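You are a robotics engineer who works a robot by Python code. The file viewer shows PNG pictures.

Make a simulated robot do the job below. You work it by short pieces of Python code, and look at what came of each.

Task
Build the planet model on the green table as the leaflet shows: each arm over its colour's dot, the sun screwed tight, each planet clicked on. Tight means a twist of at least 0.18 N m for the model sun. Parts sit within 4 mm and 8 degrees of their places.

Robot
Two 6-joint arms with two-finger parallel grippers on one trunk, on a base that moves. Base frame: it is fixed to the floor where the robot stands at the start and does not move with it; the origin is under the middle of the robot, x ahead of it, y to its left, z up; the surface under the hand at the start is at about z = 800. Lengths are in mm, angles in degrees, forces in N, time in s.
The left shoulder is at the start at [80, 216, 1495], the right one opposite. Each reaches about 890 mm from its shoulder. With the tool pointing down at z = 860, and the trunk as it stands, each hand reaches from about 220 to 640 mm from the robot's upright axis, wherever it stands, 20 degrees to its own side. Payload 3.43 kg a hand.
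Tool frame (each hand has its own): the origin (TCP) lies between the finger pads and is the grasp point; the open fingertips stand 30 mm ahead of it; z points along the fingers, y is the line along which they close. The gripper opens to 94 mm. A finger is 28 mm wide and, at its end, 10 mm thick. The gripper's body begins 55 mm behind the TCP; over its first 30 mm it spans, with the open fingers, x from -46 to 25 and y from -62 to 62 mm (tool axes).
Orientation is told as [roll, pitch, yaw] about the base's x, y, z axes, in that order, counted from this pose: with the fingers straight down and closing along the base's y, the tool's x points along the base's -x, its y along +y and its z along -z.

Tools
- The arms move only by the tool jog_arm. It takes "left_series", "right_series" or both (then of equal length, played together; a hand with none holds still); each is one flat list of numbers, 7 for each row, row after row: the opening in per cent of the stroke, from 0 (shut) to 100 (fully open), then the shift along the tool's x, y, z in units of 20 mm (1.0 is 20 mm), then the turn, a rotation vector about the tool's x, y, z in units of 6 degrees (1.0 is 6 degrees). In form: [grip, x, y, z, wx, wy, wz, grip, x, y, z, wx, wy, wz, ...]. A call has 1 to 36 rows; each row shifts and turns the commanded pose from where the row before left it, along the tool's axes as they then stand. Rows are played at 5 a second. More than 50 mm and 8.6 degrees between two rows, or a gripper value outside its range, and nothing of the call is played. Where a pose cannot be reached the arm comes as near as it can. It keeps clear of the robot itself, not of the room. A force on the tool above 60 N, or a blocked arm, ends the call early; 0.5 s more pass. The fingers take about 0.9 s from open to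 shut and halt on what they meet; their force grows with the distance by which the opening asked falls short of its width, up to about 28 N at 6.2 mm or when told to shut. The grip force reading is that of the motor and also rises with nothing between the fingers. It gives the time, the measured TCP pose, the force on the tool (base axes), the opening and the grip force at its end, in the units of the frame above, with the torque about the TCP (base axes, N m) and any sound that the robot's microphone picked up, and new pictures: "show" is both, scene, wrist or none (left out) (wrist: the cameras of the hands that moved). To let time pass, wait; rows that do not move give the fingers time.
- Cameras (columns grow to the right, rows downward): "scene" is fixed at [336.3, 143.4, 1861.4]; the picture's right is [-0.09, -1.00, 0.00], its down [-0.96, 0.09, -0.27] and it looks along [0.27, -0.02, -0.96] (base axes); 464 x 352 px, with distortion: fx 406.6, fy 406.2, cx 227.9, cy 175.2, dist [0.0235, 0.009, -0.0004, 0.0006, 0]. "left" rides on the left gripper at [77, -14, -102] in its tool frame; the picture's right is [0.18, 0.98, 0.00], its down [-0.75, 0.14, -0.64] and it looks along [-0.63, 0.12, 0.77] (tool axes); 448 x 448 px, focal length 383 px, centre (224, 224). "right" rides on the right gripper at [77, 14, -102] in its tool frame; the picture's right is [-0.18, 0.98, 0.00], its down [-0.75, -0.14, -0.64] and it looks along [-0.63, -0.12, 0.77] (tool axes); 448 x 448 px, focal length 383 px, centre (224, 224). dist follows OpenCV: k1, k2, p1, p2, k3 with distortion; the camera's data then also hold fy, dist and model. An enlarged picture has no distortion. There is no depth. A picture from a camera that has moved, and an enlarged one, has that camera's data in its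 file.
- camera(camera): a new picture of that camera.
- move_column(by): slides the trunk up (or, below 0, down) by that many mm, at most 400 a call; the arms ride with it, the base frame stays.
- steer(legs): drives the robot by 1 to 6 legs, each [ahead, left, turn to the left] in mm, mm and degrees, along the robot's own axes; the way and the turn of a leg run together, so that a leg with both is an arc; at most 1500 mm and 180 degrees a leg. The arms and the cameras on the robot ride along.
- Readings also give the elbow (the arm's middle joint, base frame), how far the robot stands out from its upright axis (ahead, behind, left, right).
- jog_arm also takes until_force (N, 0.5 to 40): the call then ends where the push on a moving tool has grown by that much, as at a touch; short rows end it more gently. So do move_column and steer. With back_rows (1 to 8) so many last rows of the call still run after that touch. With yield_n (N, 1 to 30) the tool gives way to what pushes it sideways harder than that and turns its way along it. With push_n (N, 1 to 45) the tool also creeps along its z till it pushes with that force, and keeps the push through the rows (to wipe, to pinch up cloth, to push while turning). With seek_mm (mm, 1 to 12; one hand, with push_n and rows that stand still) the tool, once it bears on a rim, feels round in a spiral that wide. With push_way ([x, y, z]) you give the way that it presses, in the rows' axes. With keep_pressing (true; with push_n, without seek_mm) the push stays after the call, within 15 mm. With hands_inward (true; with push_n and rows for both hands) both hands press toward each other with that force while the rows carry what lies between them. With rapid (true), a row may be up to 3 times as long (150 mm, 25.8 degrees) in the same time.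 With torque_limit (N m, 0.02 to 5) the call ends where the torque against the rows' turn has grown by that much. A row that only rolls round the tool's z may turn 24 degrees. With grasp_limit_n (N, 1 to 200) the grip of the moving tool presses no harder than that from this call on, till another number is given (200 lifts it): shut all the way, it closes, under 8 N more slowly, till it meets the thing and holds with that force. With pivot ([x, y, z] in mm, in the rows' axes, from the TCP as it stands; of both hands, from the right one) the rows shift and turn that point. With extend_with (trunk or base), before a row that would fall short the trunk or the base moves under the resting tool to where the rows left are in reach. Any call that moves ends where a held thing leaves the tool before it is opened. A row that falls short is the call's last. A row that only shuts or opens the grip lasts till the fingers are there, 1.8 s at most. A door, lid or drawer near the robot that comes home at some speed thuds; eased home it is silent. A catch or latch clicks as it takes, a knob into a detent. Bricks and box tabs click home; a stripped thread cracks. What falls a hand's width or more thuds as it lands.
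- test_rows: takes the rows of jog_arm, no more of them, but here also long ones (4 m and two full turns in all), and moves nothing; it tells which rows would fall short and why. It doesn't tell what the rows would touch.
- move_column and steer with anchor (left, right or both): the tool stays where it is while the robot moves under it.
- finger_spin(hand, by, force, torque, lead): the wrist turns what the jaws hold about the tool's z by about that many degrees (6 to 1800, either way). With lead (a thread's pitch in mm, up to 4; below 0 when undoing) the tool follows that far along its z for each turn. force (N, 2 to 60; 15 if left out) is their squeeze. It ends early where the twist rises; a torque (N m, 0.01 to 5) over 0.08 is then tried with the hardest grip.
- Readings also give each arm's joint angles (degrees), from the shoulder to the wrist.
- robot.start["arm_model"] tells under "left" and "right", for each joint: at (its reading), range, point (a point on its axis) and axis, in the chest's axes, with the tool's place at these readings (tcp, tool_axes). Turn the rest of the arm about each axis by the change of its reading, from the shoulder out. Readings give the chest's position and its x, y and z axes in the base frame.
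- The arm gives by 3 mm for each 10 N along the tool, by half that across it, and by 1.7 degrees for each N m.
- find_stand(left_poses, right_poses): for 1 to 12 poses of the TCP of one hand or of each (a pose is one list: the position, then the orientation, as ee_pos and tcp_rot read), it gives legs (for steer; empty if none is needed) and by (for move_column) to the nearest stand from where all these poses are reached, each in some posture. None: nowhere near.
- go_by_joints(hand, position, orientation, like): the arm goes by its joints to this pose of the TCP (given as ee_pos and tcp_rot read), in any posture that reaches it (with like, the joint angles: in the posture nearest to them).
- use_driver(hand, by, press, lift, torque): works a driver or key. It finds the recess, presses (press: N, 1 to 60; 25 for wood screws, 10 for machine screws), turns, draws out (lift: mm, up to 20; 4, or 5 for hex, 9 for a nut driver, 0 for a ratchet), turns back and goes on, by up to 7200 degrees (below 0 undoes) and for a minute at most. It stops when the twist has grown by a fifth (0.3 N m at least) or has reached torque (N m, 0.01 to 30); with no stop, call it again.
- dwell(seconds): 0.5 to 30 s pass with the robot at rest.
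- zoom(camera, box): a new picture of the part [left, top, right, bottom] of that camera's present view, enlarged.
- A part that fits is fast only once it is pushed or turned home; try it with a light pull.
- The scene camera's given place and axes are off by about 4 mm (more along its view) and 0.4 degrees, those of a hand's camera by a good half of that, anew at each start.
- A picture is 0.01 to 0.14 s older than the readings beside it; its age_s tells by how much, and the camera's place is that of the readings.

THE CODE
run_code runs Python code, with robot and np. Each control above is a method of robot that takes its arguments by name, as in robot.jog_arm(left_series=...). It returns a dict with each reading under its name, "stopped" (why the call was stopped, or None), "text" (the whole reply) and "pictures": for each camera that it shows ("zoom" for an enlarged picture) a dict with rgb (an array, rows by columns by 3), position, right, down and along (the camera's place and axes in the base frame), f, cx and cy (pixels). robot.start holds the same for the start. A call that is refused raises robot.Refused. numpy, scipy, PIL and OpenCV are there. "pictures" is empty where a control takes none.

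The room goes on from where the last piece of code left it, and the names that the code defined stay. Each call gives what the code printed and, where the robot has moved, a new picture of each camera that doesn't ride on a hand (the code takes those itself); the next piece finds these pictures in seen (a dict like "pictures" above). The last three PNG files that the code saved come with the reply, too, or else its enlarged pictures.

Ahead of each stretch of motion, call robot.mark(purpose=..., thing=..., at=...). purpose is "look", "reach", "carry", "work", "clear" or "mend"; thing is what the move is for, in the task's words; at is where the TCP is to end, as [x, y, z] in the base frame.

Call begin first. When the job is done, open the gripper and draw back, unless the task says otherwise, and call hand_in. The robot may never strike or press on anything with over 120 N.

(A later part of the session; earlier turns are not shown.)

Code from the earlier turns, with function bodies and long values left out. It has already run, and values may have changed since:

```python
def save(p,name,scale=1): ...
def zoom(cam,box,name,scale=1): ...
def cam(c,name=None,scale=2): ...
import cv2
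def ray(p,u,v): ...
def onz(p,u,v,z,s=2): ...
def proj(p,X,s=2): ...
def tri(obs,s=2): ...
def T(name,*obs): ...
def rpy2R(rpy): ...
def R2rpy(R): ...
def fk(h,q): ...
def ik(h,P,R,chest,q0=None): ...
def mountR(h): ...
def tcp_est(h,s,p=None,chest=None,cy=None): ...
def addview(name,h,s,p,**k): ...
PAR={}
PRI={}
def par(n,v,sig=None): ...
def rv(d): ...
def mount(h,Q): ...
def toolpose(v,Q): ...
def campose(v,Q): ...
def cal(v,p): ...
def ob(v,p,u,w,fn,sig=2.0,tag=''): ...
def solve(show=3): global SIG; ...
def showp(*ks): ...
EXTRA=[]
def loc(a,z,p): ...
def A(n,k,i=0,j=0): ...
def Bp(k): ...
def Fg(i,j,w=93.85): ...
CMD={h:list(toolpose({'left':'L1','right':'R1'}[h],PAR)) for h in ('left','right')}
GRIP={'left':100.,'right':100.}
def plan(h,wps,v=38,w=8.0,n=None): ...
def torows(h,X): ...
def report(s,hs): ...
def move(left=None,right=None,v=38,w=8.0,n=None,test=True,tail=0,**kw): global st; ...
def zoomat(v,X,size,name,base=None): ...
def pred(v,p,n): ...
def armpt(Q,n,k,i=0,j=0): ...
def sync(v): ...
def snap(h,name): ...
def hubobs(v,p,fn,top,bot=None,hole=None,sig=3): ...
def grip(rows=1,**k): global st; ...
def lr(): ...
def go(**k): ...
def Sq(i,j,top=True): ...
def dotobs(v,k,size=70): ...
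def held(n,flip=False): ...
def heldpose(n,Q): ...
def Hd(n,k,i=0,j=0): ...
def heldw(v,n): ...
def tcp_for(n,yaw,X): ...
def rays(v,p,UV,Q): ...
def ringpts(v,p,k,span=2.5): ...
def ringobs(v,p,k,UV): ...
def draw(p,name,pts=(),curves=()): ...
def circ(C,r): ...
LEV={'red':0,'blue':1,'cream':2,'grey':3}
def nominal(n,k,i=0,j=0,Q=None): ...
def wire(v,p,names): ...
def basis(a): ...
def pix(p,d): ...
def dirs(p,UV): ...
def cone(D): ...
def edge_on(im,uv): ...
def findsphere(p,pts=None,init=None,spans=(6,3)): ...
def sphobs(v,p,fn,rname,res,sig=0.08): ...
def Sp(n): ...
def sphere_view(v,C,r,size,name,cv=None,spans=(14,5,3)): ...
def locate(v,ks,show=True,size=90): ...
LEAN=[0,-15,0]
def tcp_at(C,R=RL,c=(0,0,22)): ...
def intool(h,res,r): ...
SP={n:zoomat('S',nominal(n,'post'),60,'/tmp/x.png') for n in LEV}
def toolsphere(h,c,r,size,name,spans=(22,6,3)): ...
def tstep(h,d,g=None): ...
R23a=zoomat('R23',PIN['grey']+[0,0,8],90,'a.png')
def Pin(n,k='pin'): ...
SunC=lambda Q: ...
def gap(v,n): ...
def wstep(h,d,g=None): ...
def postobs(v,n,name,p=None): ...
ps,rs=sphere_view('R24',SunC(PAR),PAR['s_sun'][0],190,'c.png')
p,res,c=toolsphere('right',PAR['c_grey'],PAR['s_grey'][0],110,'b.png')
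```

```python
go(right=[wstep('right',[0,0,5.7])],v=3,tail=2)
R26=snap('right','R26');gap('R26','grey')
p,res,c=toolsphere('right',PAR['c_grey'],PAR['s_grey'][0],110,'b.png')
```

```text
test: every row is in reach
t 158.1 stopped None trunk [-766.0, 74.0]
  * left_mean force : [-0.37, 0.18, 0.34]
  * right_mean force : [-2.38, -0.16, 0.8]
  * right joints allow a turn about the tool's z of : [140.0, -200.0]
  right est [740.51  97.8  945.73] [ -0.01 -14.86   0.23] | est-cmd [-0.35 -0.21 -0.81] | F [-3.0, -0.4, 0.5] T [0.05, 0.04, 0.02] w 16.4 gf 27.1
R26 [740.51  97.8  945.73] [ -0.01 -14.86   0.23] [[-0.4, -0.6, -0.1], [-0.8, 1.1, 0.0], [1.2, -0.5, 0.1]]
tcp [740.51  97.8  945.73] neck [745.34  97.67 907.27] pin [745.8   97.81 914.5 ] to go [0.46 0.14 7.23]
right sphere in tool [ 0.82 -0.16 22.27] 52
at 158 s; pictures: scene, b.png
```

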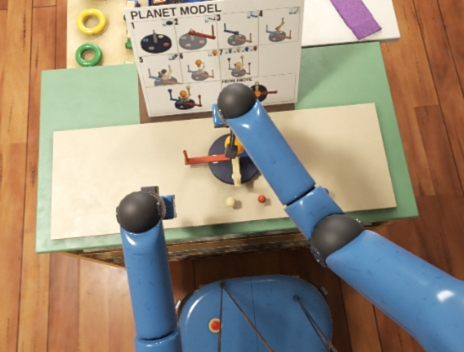

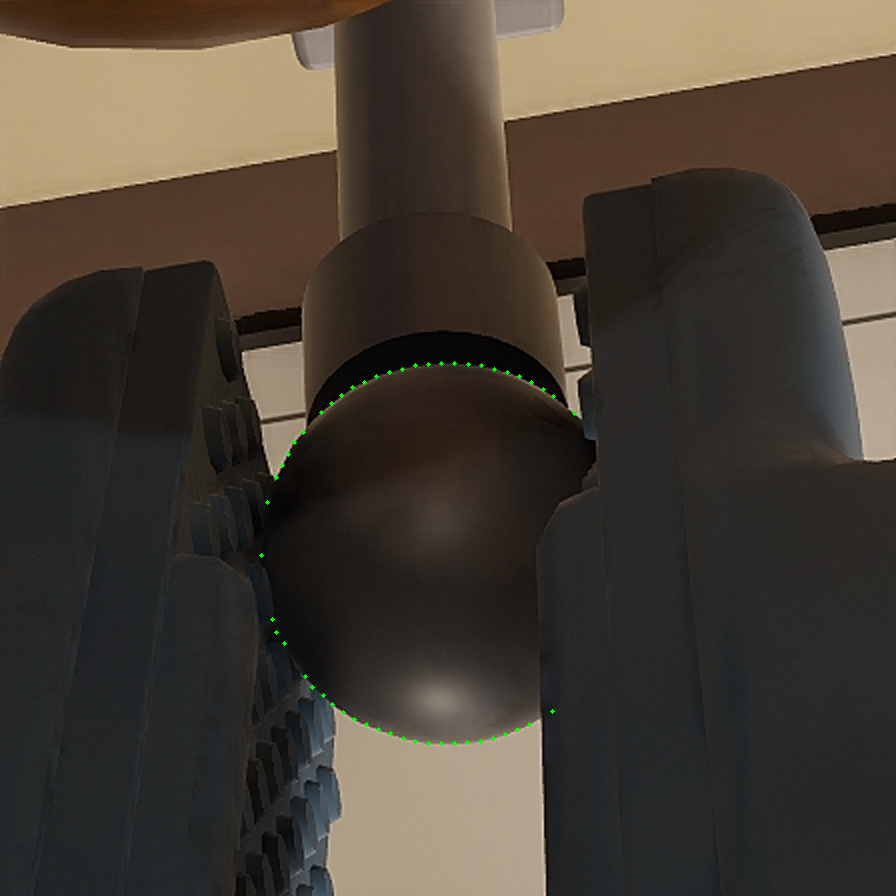

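```python
go(right=[wstep('right',[-0.3,0,1.4])],v=3,tail=2)
R27=snap('right','R27');gap('R27','grey')
p,res,c=toolsphere('right',PAR['c_grey'],PAR['s_grey'][0],110,'b.png')
```

```text
test: every row is in reach
t 159.2 stopped None trunk [-766.0, 74.0]
  * left_mean force : [0.27, -0.53, 0.47]
  * right_mean force : [-2.57, 0.98, -1.25]
  * right joints allow a turn about the tool's z of : [140.0, -200.0]
  right est [740.55  97.91 945.95] [  0.1  -14.81   0.22] | est-cmd [-0.01 -0.1  -1.99] | F [-2.5, 0.7, -1.4] T [0.07, 0.03, 0.01] w 16.4 gf 27.5
R27 [740.55  97.91 945.95] [  0.1  -14.81   0.22] [[-0.4, -0.8, -0.3], [-0.8, 0.9, -0.2], [1.2, -0.1, 0.5]]
tcp [740.55  97.91 945.95] neck [745.37  97.82 907.49] pin [745.8   97.81 914.5 ] to go [ 0.43 -0.01  7.01]
right sphere in tool [ 0.86 -0.14 22.2 ] 53
at 159 s; pictures: scene, b.png
```

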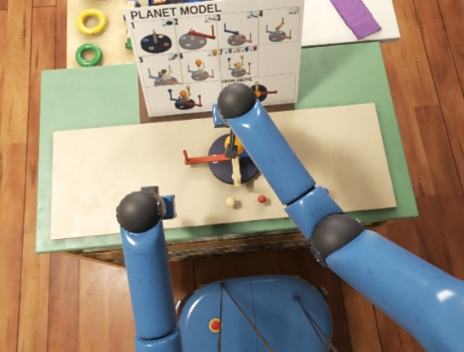

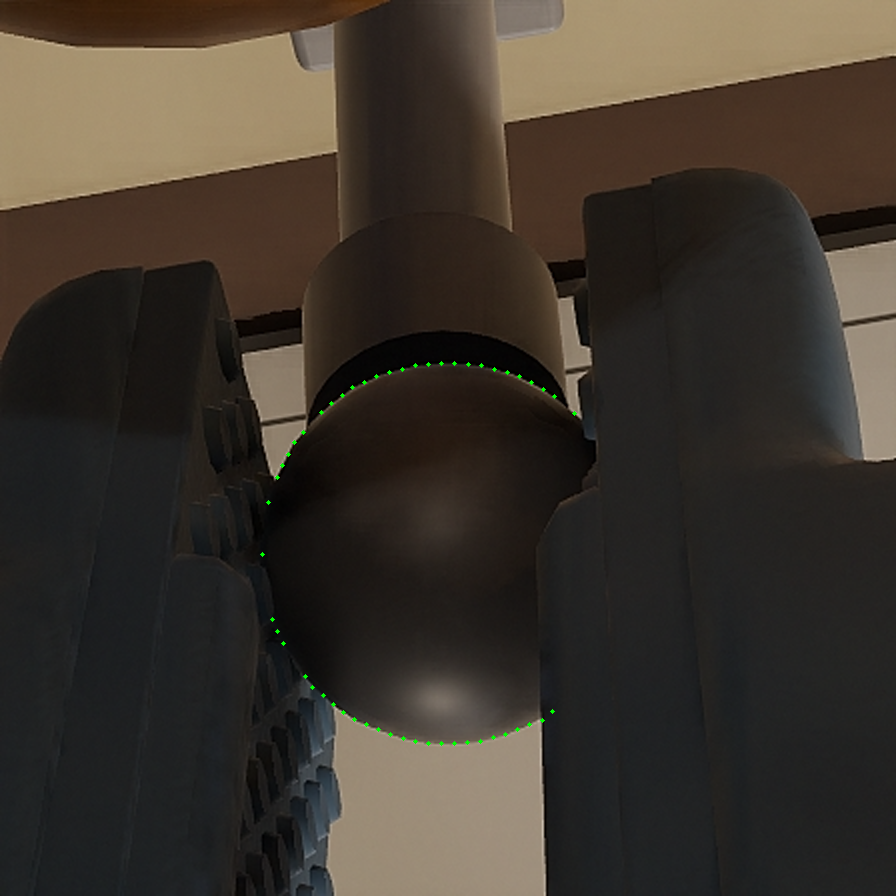

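```python
robot.mark(purpose='clear',thing='grey planet',at=[735,92,992])
grip(right=36)
CMD['right'][0]=CMD['right'][0]+[0.5,0,-0.5]
Cb=Sp('blue')(PAR);Cr=Sp('red')(PAR);print(Cb,Cr,PAR['s_blue'])
robot.mark(purpose='reach',thing='blue planet (right hand) and red planet (left hand)',at=tcp_at(Cb).tolist())
go(right=[([737,92,990],LEAN,38),([660,-40,980],LEAN,44),(tcp_at(Cb,c=(0,0,85)),LEAN,46),(tcp_at(Cb,c=(0,0,46)),LEAN,46)],
   left=[([541,170,948],LEAN,46),(tcp_at(Cr,c=(0,0,85))+[0,5,0],LEAN,42),(tcp_at(Cr,c=(0,0,46)),LEAN,42)],v=32)
R28=snap('right','R28');L28=snap('left','L28');lr()
p,res=sphere_view('R28',Cb,PAR['s_blue'][0],100,'a.png',spans=(22,6,3));cb=intool('right',res,PAR['s_blue'][0]);sphobs('R28',p,Sp('blue'),'s_blue',res,.1)
p,res=sphere_view('L28',Cr,PAR['s_red'][0],90,'b.png',spans=(22,6,3));cr=intool('left',res,PAR['s_red'][0]);sphobs('L28',p,Sp('red'),'s_red',res,.1)
print(cb,cr)
```

```text
t 160.0 stopped None trunk [-766.0, 74.0]
  * left_mean force : [0.2, 0.1, 0.04]
  * right_mean force : [-1.83, 0.52, -0.49]
  * right joints allow a turn about the tool's z of : [140.0, -200.0]
  right est [742.63  97.42 947.71] [  0.05 -15.25   0.2 ] | est-cmd [ 2.07 -0.59 -0.23] | F [0.6, -0.1, -0.6] T [0.0, 0.01, 0.01] w 34.1 gf 0.1
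[ 565.56 -120.92  829.14] [565.29  39.34 827.25] [13.61 21.  ]
test: every row is in reach
t 163.5 stopped None trunk [-766.0, 74.0]
  * left joints allow a turn about the tool's z of : [210.0, -130.0]
  * right joints allow a turn about the tool's z of : [160.0, -180.0]
  left est [553.28  38.69 869.37] [  0.12 -14.67   0.23] | est-cmd [-0.1  -0.65 -2.31] | F [-0.2, 0.3, -0.7] T [0.0, 0.02, 0.05] w 40.5 gf 0.0
  right est [ 553.34 -122.57  872.12] [ -0.11 -15.04   0.12] | est-cmd [-0.31 -1.65 -1.45] | F [0.2, -0.5, -0.1] T [0.01, 0.0, 0.03] w 44.3 gf 0.1
R28 [ 553.34 -122.57  872.12] [ -0.11 -15.04   0.12] [[-2.1, -0.0, -0.1], [0.9, 0.4, -0.3], [1.3, -0.4, 0.4]]
L28 [553.28  38.69 869.37] [  0.12 -14.67   0.23] [[-0.7, 0.4, -0.8], [-0.3, 0.3, 0.7], [1.0, -0.7, 0.1]]
R28 sphere seen at [ 563.21 -120.92  832.44] pred [ 565.56 -120.92  829.14] 85
L28 sphere seen at [565.21  39.96 826.75] pred [565.29  39.34 827.25] 79
[ 0.77  1.7  40.89] [-0.75  1.13 44.26]
at 163 s; pictures: scene, lr.png, a.png, b.png
```

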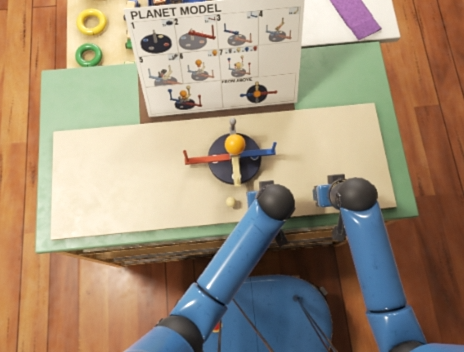

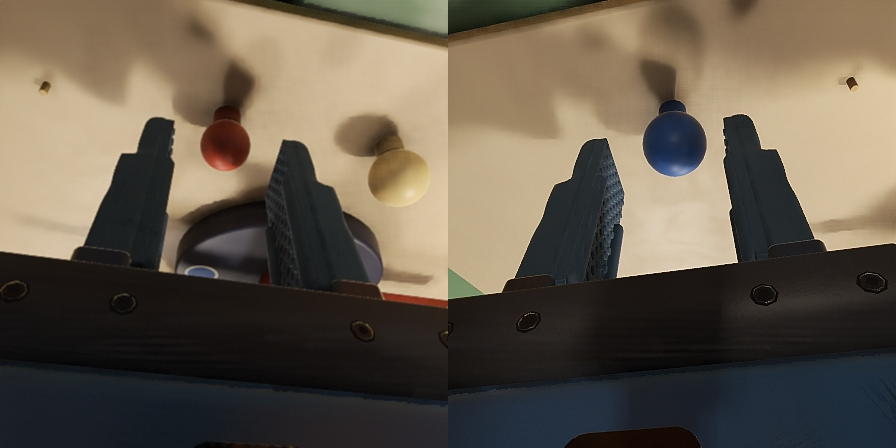

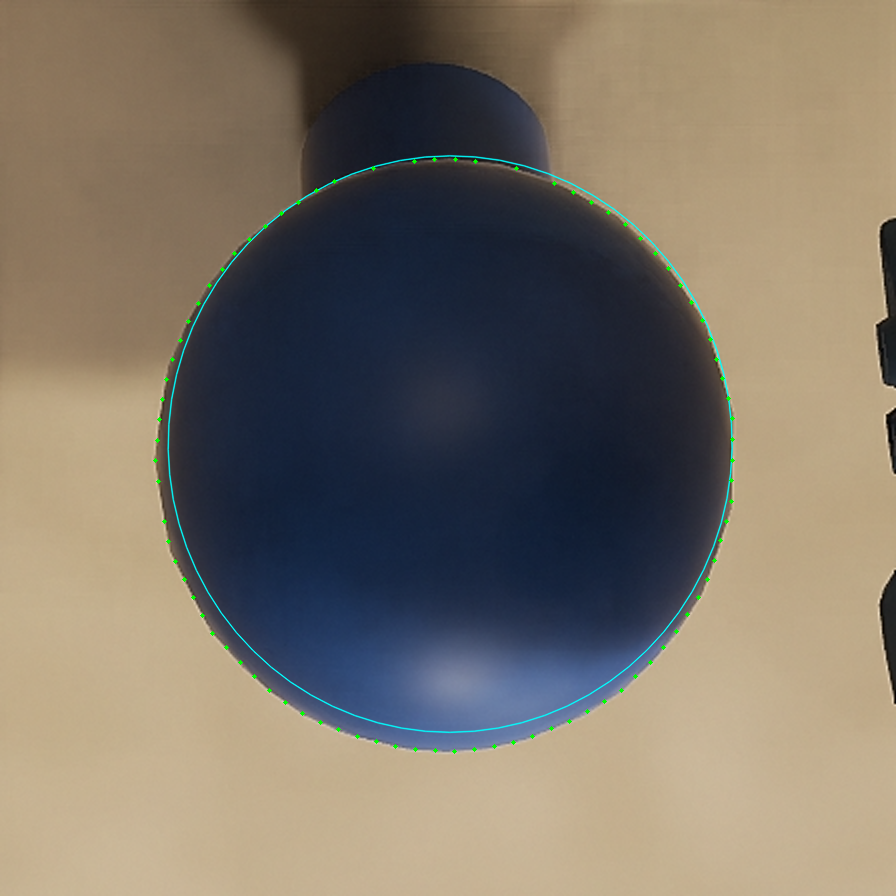

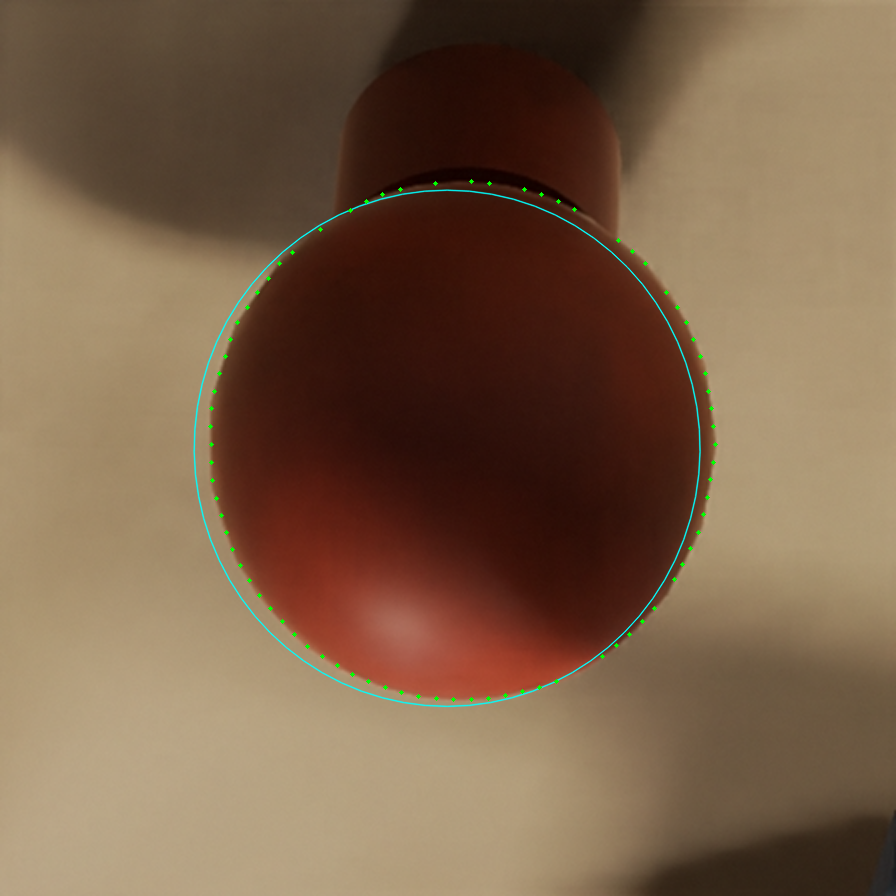

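```python
PRI['s_blue']=(np.array([13.88,21.8]),np.array([.1,.4]))
solve();showp('s_blue','p_blue','s_red','s_grey','s_cream','zt')
def tolocal(v,X):
    P,R=toolpose(v,PAR);return R.T@(X-P)
cb=tolocal('R28',Sp('blue')(PAR));cr=tolocal('L28',Sp('red')(PAR));print(cb,cr)
db=cb-[0,-0.05,21.5];dr=cr-[0,0.15,21.5]
go(right=[tstep('right',db*[1,1,.55],43),tstep('right',db,41)],left=[tstep('left',dr*[1,1,.55],38),tstep('left',dr,35)],v=12)
R29=snap('right','R29');L29=snap('left','L29')
pb,rb,cb=toolsphere('right',[0,0,22],PAR['s_blue'][0],130,'a.png');pr,rr,cr=toolsphere('left',[0,0,22],PAR['s_red'][0],120,'b.png')
```

```text
rms 0.5153768992662261
s_blue [13.78 21.96] +- [0.05 0.37]
p_blue [ 565.25 -120.66] +- [0.25 0.23]
s_red [10.87 18.95] +- [0.03 0.38]
s_grey [ 8.92 16.67] +- [0.02 0.38]
s_cream [12.94 20.59] +- [0.04 0.4 ]
zt [808.15] +- [0.42]
[-0.39  1.54 43.17] [-0.66  1.08 44.11]
test: every row is in reach
t 164.6 stopped None trunk [-766.0, 74.0]
  * left joints allow a turn about the tool's z of : [210.0, -130.0]
  * right joints allow a turn about the tool's z of : [160.0, -180.0]
  left est [560.21  40.04 848.33] [  0.14 -14.64   0.19] | est-cmd [ 0.33 -0.24 -1.69] | F [-0.1, -0.5, 0.2] T [-0.01, 0.0, 0.02] w 32.5 gf 0.1
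  right est [ 559.77 -119.51  851.67] [ -0.14 -14.93   0.07] | est-cmd [ 0.14 -0.17 -1.08] | F [0.7, 1.5, 1.1] T [0.02, -0.02, -0.02] w 38.2 gf 0.0
R29 [ 559.77 -119.51  851.67] [ -0.14 -14.93   0.07] [[-0.5, -0.6, -1.0], [-0.6, 1.0, 0.0], [1.1, -0.4, 0.9]]
L29 [560.21  40.04 848.33] [  0.14 -14.64   0.19] [[-0.9, 0.9, 0.2], [-0.4, -0.1, -0.3], [1.3, -0.7, 0.1]]
right sphere in tool [ 0.76 -1.36 22.12] 89
left sphere in tool [ 0.46 -0.57 22.06] 75
at 165 s; pictures: scene, a.png, b.png
```

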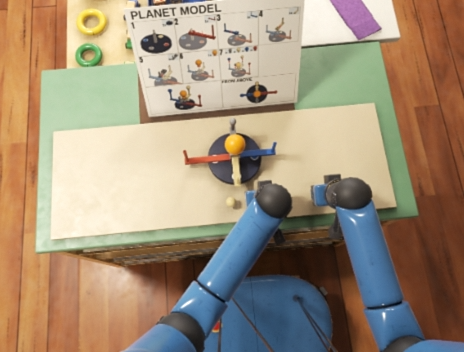

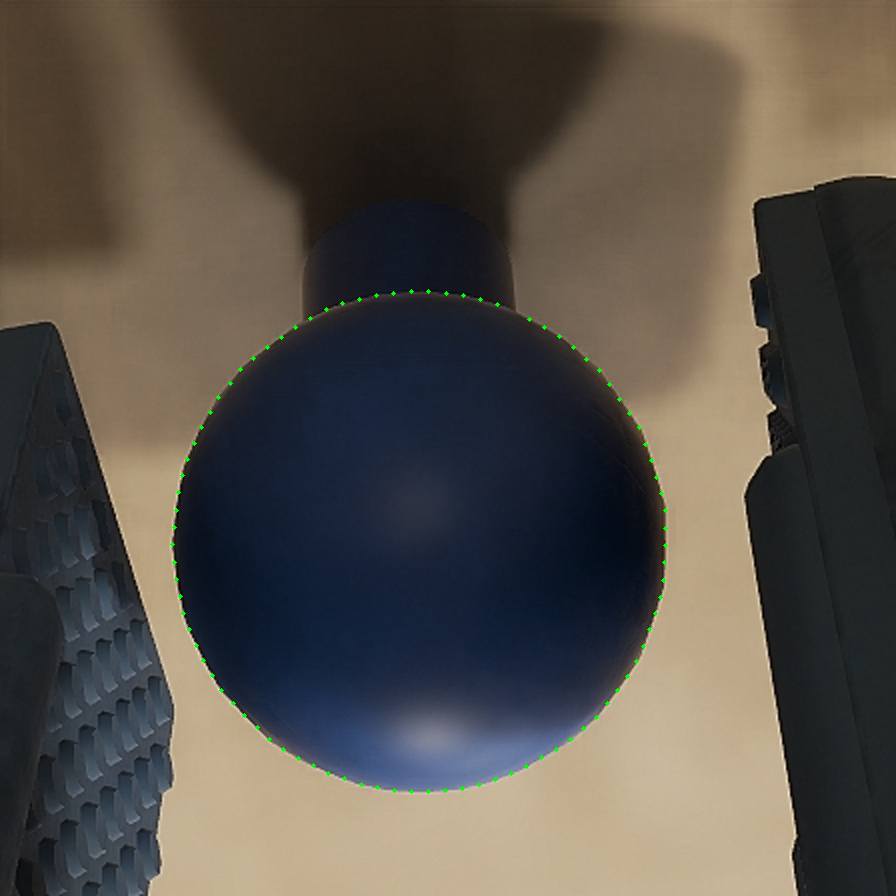

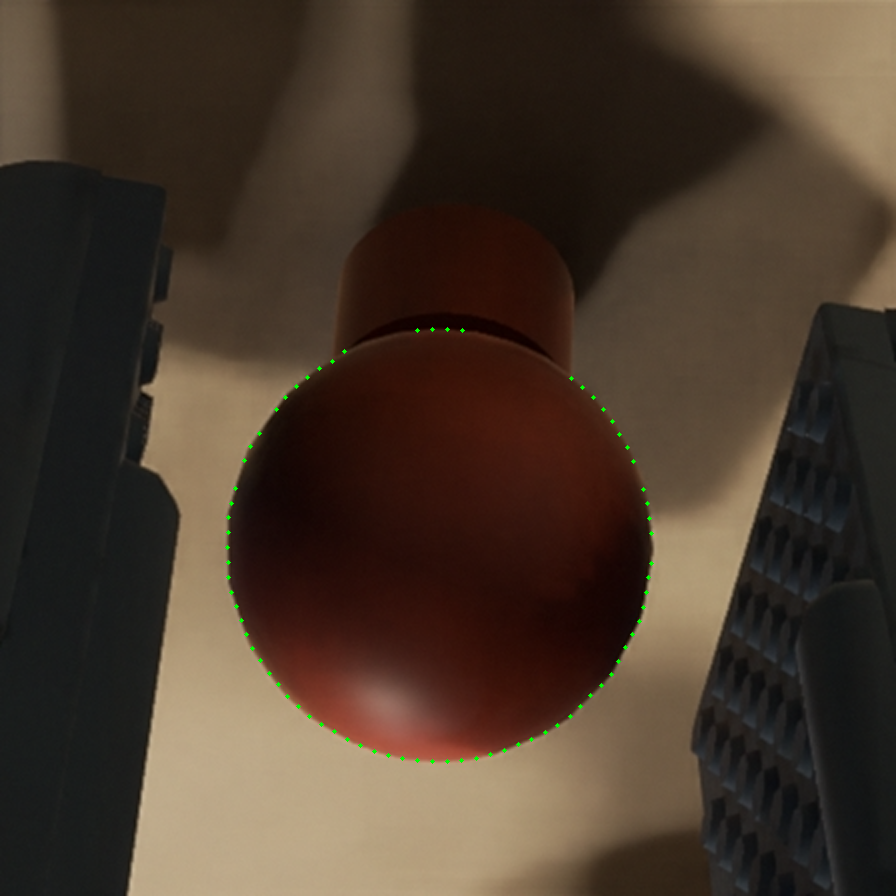

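```python
sphobs('R29',pb,Sp('blue'),'s_blue',rb,.1);sphobs('L29',pr,Sp('red'),'s_red',rr,.1)
B0=(pb,rb,cb);RD0=(pr,rr,cr)
st=robot.jog_arm(right_series=[37.,0,-1.4/20,0,0,0,0, 0,0,0,0,0,0,0],left_series=[31.,0,-0.7/20,0,0,0,0, 0,0,0,0,0,0,0],show='wrist')
CMD['right'][0]=CMD['right'][0]+[0,-1.4,0];CMD['left'][0]=CMD['left'][0]+[0,-.7,0];GRIP.update(left=0,right=0)
report(st,['left','right'])
R30=snap('right','R30');L30=snap('left','L30')
pb,rb,cb=toolsphere('right',[0,0,22],PAR['s_blue'][0],130,'a.png');pr,rr,cr=toolsphere('left',[0,0,22],PAR['s_red'][0],120,'b.png')
```

```text
t 165.3 stopped None trunk [-766.0, 74.0]
  * left joints allow a turn about the tool's z of : [210.0, -130.0]
  * right joints allow a turn about the tool's z of : [160.0, -180.0]
  left est [560.27  39.83 848.24] [  0.1  -14.62   0.2 ] | est-cmd [ 0.4   0.26 -1.77] | F [-1.1, -0.4, 1.1] T [-0.03, 0.02, -0.02] w 20.3 gf 28.2
  right est [ 560.54 -120.33  852.95] [ -0.12 -14.99   0.11] | est-cmd [0.9 0.4 0.2] | F [0.2, 0.2, -1.0] T [0.0, 0.01, -0.02] w 26.1 gf 28.1
R30 [ 560.54 -120.33  852.95] [ -0.12 -14.99   0.11] [[-0.4, -0.2, -0.3], [-0.0, 0.6, -0.4], [0.5, -0.4, 0.8]]
L30 [560.27  39.83 848.24] [  0.1  -14.62   0.2 ] [[-0.8, 0.9, 0.2], [-0.2, -0.1, -0.3], [1.0, -0.8, 0.2]]
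right sphere in tool [ 1.2  -0.08 22.86] 65
left sphere in tool [ 0.97  0.06 21.16] 49
at 165 s; pictures: scene, a.png, b.png
```

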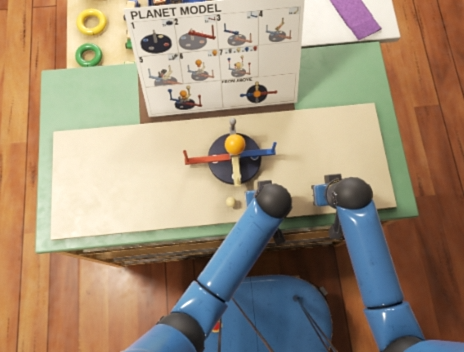

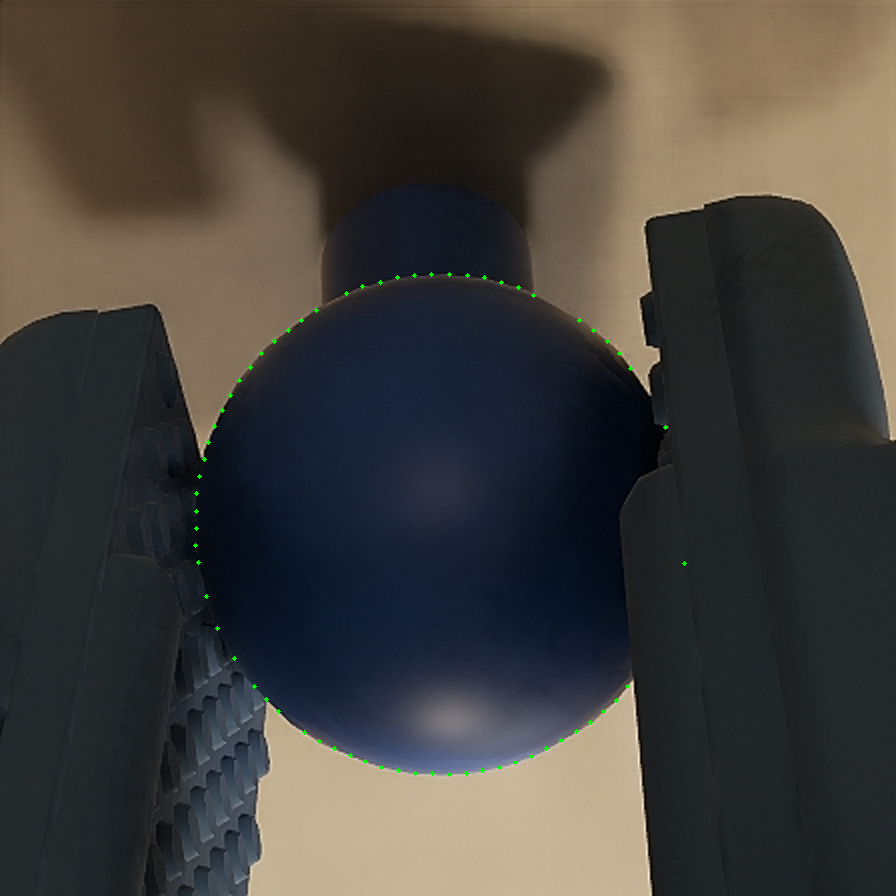

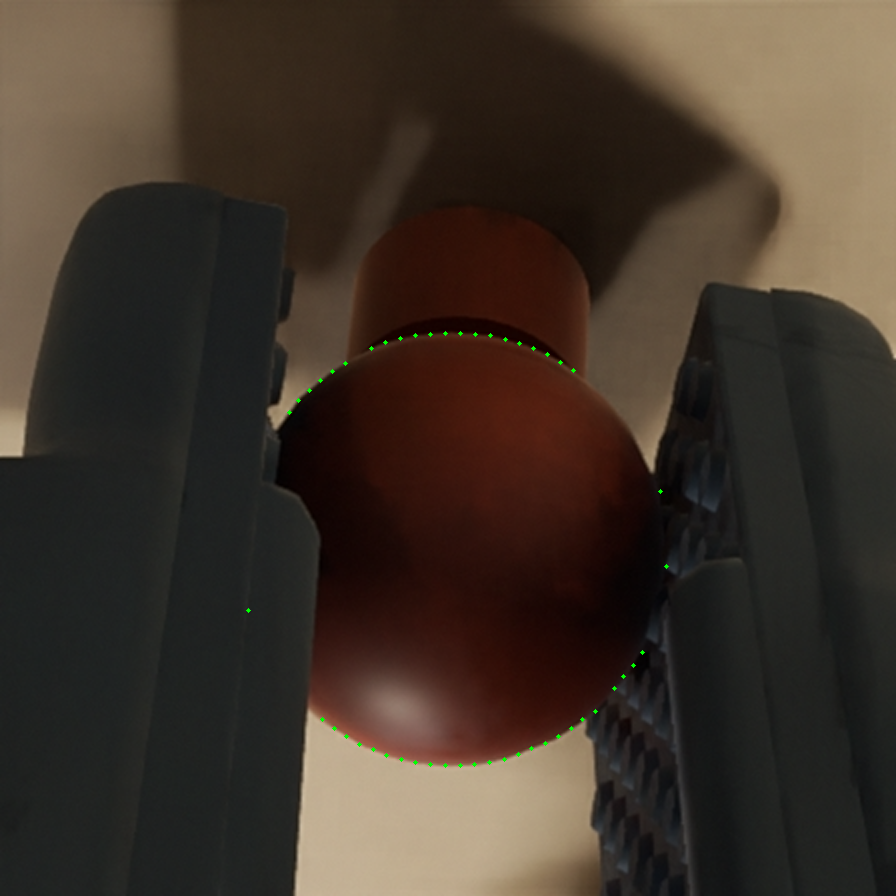

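```python
def holdp(h,v,n,p,res,c):
    par('c_'+n,c,3);sphobs(h,p,lambda Q:Q['c_'+n],'s_'+n,res,.08)
    EXTRA.append(lambda Q:((toolpose(v,Q)[0]+toolpose(v,Q)[1]@Q['c_'+n])-Sp(n)(Q))/np.array([.4,.5,.15]))
holdp('right','R30','blue',pb,rb,cb);holdp('left','L30','red',pr,rr,cr)
solve();showp('c_blue','c_red','k_blue','k_red','k_cream')
cb=PAR['c_blue'];cr=PAR['c_red']
CMD['left'][0]=CMD['left'][0]+[0.3,0,-1.5];CMD['right'][0]=CMD['right'][0]+[0.3,0,-0.7]
Tb=Pin('blue')(PAR)+[0,0,PAR['s_blue'][1]];Tr=Pin('red')(PAR)+[0,0,PAR['s_red'][1]]
robot.mark(purpose='carry',thing='blue planet (right hand) and red planet (left hand)',at=tcp_at(Tb-[0,0,7],c=cb).tolist())
go(left=[wstep('left',[0,0,20])]+[(tcp_at(X,c=cr),LEAN,None) for X in([556,68,905],[580,175,958],[662,216,968],Tr+[0,0,24],Tr+[0,0,11])],
   right=[wstep('right',[0,0,20])]+[(tcp_at(X,c=cb),LEAN,None) for X in([588,-112,915],[660,-42,968],Tb+[0,0,24],Tb+[0,0,11])],v=28)
R31=snap('right','R31');L31=snap('left','L31');lr()
R31a=postobs('R31','blue','a.png');L31a=postobs('L31','red','b.png')
```

```text
rms 0.5151071031598221
c_blue [ 1.11 -0.08 23.03] +- [0.28 0.15 0.52]
c_red [ 0.84  0.05 21.37] +- [0.27 0.17 0.48]
k_blue [0.24 0.16 0.02] +- [0.39 0.33 0.39]
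k_red [-0.46  0.42 -0.03] +- [0.32 0.27 0.4 ]
k_cream [0.19 1.2  0.  ] +- [0.41 0.23 0.4 ]
test: every row is in reach
t 168.9 stopped None trunk [-766.0, 74.0]
  * left joints allow a turn about the tool's z of : [180.0, -160.0]
  * right joints allow a turn about the tool's z of : [150.0, -190.0]
  left est [682.74 222.21 965.88] [  0.1  -14.6    0.19] | est-cmd [ 2.38 -1.18  0.5 ] | F [0.1, 0.4, -0.6] T [0.0, 0.0, 0.02] w 20.3 gf 28.1
  right est [680.33  -0.45 973.  ] [ -0.13 -14.96   0.07] | est-cmd [-0.05  0.95  2.61] | F [-0.4, -0.6, -0.8] T [0.0, -0.02, -0.01] w 26.1 gf 28.0
R31 [680.33  -0.45 973.  ] [ -0.13 -14.96   0.07] [[-0.4, 0.4, -0.3], [0.1, 0.6, 0.3], [0.3, -1.1, -0.0]]
L31 [682.74 222.21 965.88] [  0.1  -14.6    0.19] [[-0.4, 0.5, 0.6], [0.3, -0.2, -0.6], [0.2, -0.3, -0.0]]
post offset [0.62 0.14 0.  ] 35 38
post offset [ 0.65 -0.55  0.  ] 33 37
at 169 s; pictures: scene, lr.png, a.png, b.png
```

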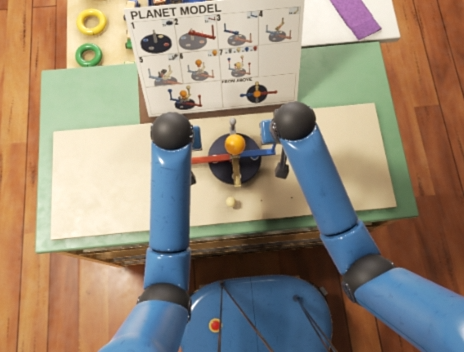

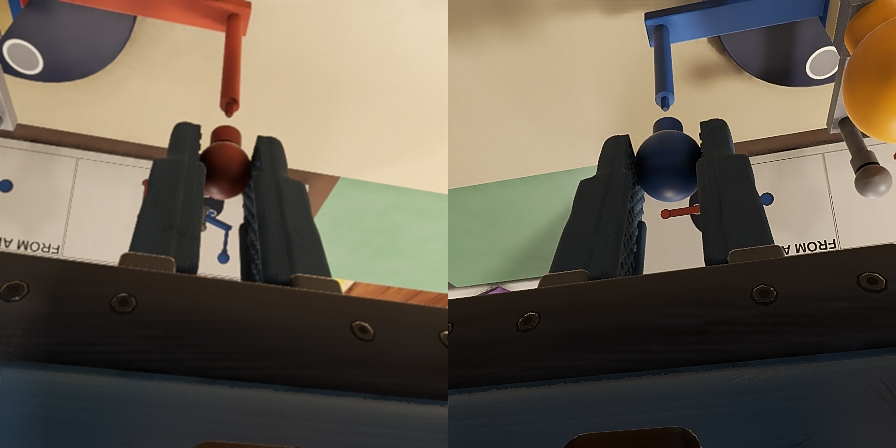

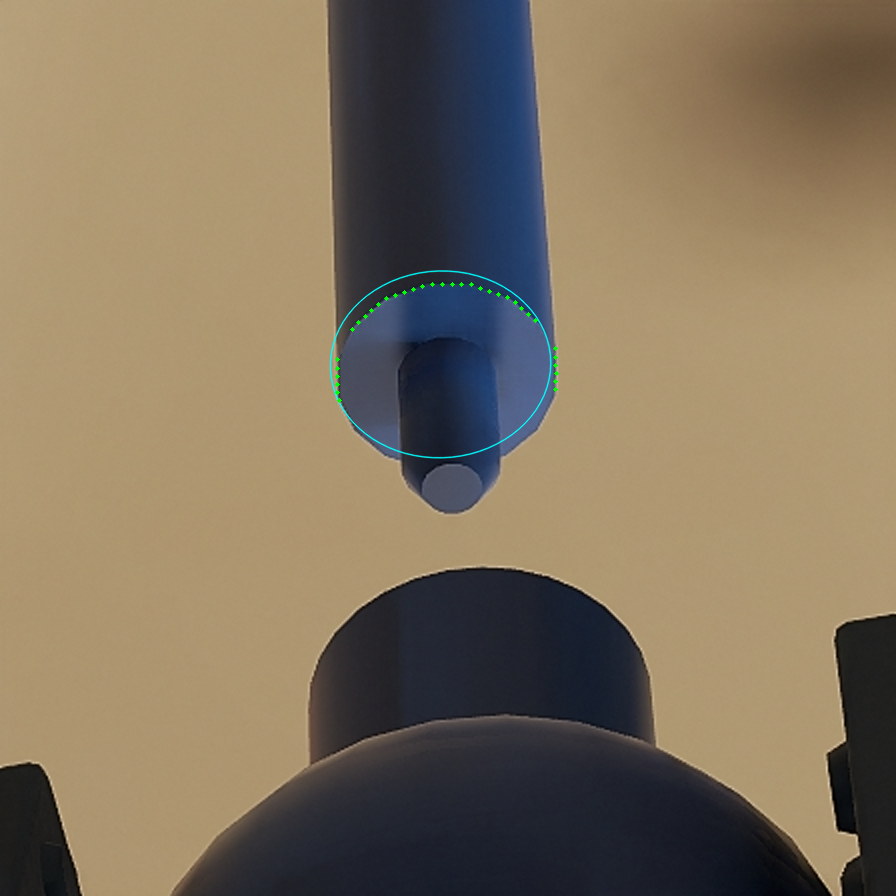

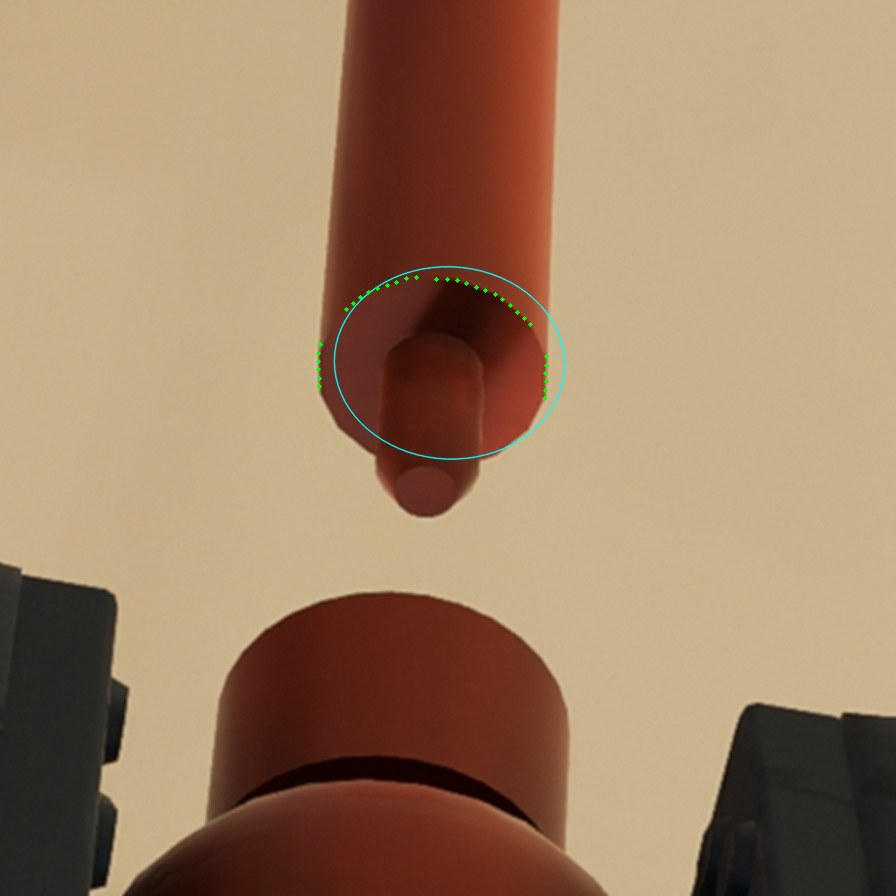

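```python
ob('R31',R31a,451.5,489,Pin('blue'));ob('L31',L31a,425,492,Pin('red'))
locate('R31',['grey'],size=70);locate('L31',['grey'],size=70)
for v in('R31','L31'): PRI['v_'+v]=(np.zeros(6),np.array([.7,.7,.5,.1,.1,.1]))
toolsphere('right',cb,PAR['s_blue'][0],130,'a.png');toolsphere('left',cr,PAR['s_red'][0],120,'b.png')
solve();db=gap('R31','blue');dr=gap('L31','red');sync('R31');sync('L31')
db=db*[1,.8,1]+[0,0,2.5];dr=dr*[.9,.8,1]+[0,0,2.5]
go(right=[wstep('right',db*[1,1,.6]),wstep('right',db)],left=[wstep('left',dr*[1,1,.6]),wstep('left',dr)],v=4)
R32=snap('right','R32');L32=snap('left','L32')
locate('R32',['grey'],size=70);locate('L32',['grey'],size=70)
R32a=postobs('R32','blue','a.png');L32a=postobs('L32','red','b.png')
solve();db=gap('R32','blue');dr=gap('L32','red')
```

```text
grey offset [1.4  0.15] 43 53
grey offset [ 1.2 -0.2] 51 51
right sphere in tool [ 1.15 -0.07 22.98] 61
left sphere in tool [ 1.15 -0.16 20.77] 51
rms 0.5189151822778169
tcp [679.57  -0.57 972.88] neck [684.39  -0.72 928.42] pin [685.36  -1.56 914.36] to go [  0.97  -0.84 -14.06]
tcp [681.94 222.6  965.99] neck [686.5  222.73 926.22] pin [685.11 223.33 914.4 ] to go [ -1.39   0.6  -11.82]
test: every row is in reach
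t 170.2 stopped None trunk [-766.0, 74.0]
  * left joints allow a turn about the tool's z of : [180.0, -160.0]
  * right joints allow a turn about the tool's z of : [150.0, -190.0]
  left est [679.79 221.18 956.97] [  0.13 -14.57   0.23] | est-cmd [-0.9 -1.9  0.3] | F [0.9, 0.5, 0.2] T [0.01, 0.0, 0.01] w 20.3 gf 28.4
  right est [681.81  -1.27 960.55] [ -0.19 -15.     0.12] | est-cmd [ 1.27 -0.02 -0.77] | F [0.2, 0.0, 0.0] T [0.0, -0.01, 0.01] w 26.1 gf 27.9
R32 [681.81  -1.27 960.55] [ -0.19 -15.     0.12] [[-0.8, -0.9, -0.2], [0.7, 1.3, 0.4], [0.1, -0.4, -0.2]]
L32 [679.79 221.18 956.97] [  0.13 -14.57   0.23] [[-0.3, -0.7, -0.1], [-0.4, 0.8, 0.4], [0.7, -0.1, -0.4]]
grey offset [ 1.4  -0.15] 46 54
grey offset [1.3 0.3] 48 48
post offset [ 1.13 -0.22  0.  ] 33 37
post offset [0.95 0.38 0.  ] 32 36
rms 0.5228744210172701
tcp [680.9   -1.08 960.38] neck [685.72  -1.24 916.  ] pin [685.38  -1.57 914.42] to go [-0.35 -0.33 -1.58]
tcp [679.05 220.84 956.83] neck [683.57 220.99 917.13] pin [685.14 223.36 914.45] to go [ 1.57  2.37 -2.68]
at 170 s; pictures: scene, a.png, b.png
```

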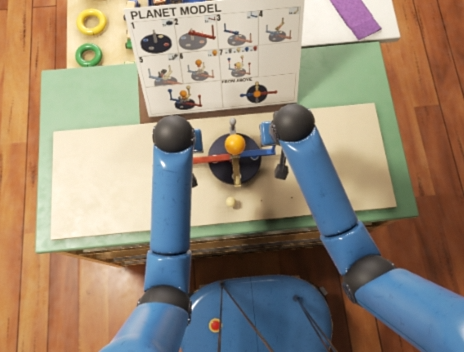

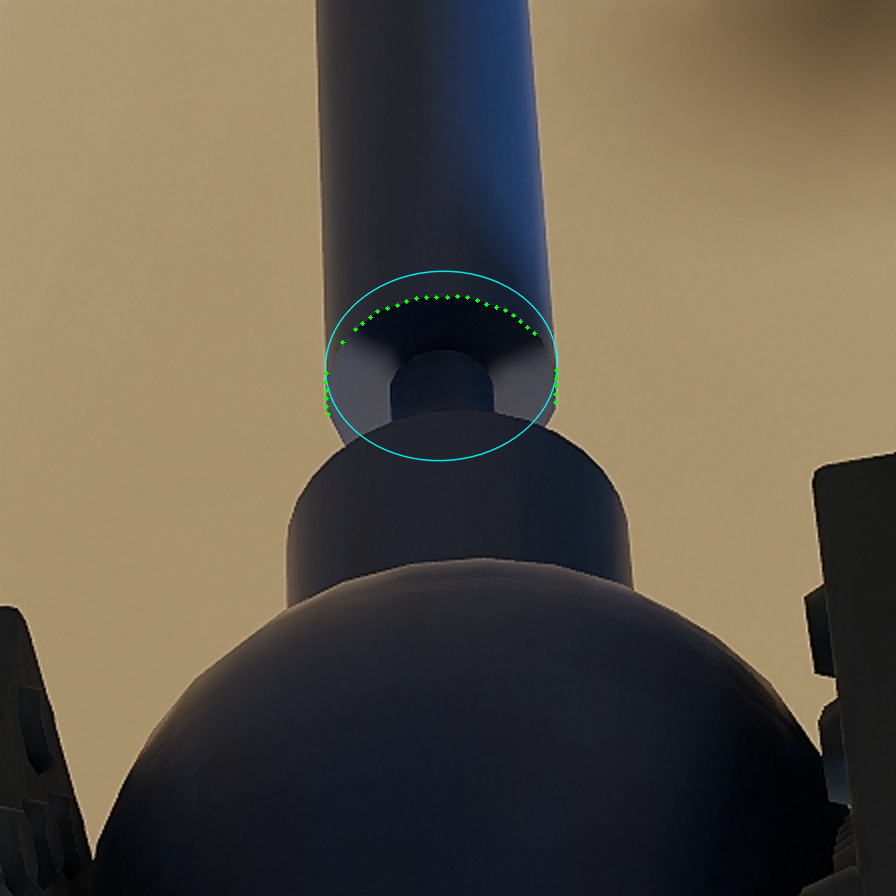

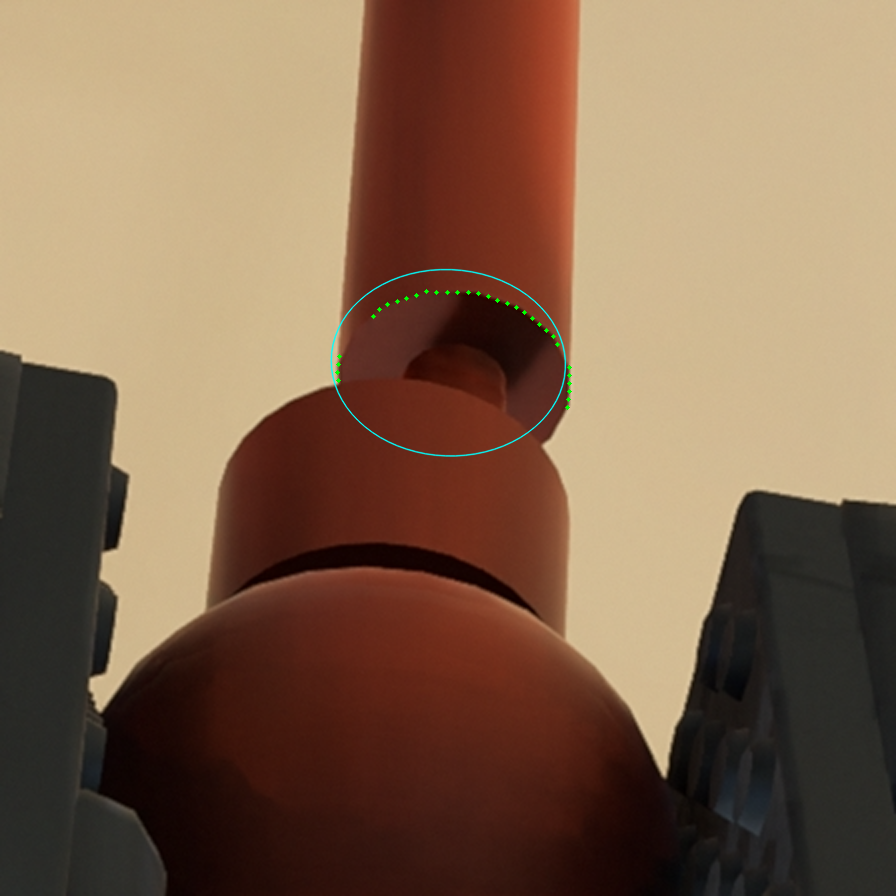

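```python
sync('R32');sync('L32')
robot.mark(purpose='work',thing='blue planet',at=(CMD['right'][0]+[0,0,-8.6]).tolist())
go(right=[wstep('right',[-0.3,-0.2,-1]),wstep('right',[-0.6,-0.2,-13.2])],left=[wstep('left',[1.4,2.2,-0.3])],v=1.6,until_force=14)
R33=snap('right','R33');L33=snap('left','L33');gap('R33','blue')
toolsphere('right',cb,PAR['s_blue'][0],130,'c.png')
locate('L33',['grey'],size=70);L33a=postobs('L33','red','b.png')
solve();dr=gap('L33','red')
```

```text
test: every row is in reach
t 173.3 stopped None trunk [-766.0, 74.0]
  * left joints allow a turn about the tool's z of : [180.0, -160.0]
  * right joints allow a turn about the tool's z of : [150.0, -190.0]
  * heard : snap
  left est [680.91 225.43 955.74] [  0.08 -14.72   0.22] | est-cmd [ 0.46  2.39 -0.79] | F [0.1, -0.2, -0.5] T [-0.01, 0.0, -0.01] w 20.3 gf 27.6
  right est [680.54  -1.33 952.97] [  0.02 -15.42   0.02] | est-cmd [ 0.24 -0.06  5.79] | F [-2.9, 0.8, 12.6] T [0.07, -0.02, -0.03] w 26.1 gf 27.6
R33 [680.54  -1.33 952.97] [  0.02 -15.42   0.02] [[-1.6, -0.3, -0.1], [-0.2, 1.3, 0.3], [1.8, -1.1, -0.2]]
L33 [680.91 225.43 955.74] [  0.08 -14.72   0.22] [[-0.4, -0.4, 0.5], [-1.6, 1.1, -0.1], [2.0, -0.6, -0.4]]
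tcp [680.54  -1.33 952.97] neck [685.54  -1.43 908.63] pin [685.38  -1.57 914.42] to go [-0.16 -0.14  5.78]
right sphere in tool [ 1.08 -0.12 23.03] 62
grey offset [0.5  0.55] 40 40
post offset [0.2  0.14 0.  ] 34 38
rms 0.524920291281751
tcp [680.51 225.26 955.99] neck [685.09 225.39 916.33] pin [685.15 223.34 914.38] to go [ 0.06 -2.05 -1.95]
at 173 s; pictures: scene, c.png, a.png, b.png
```

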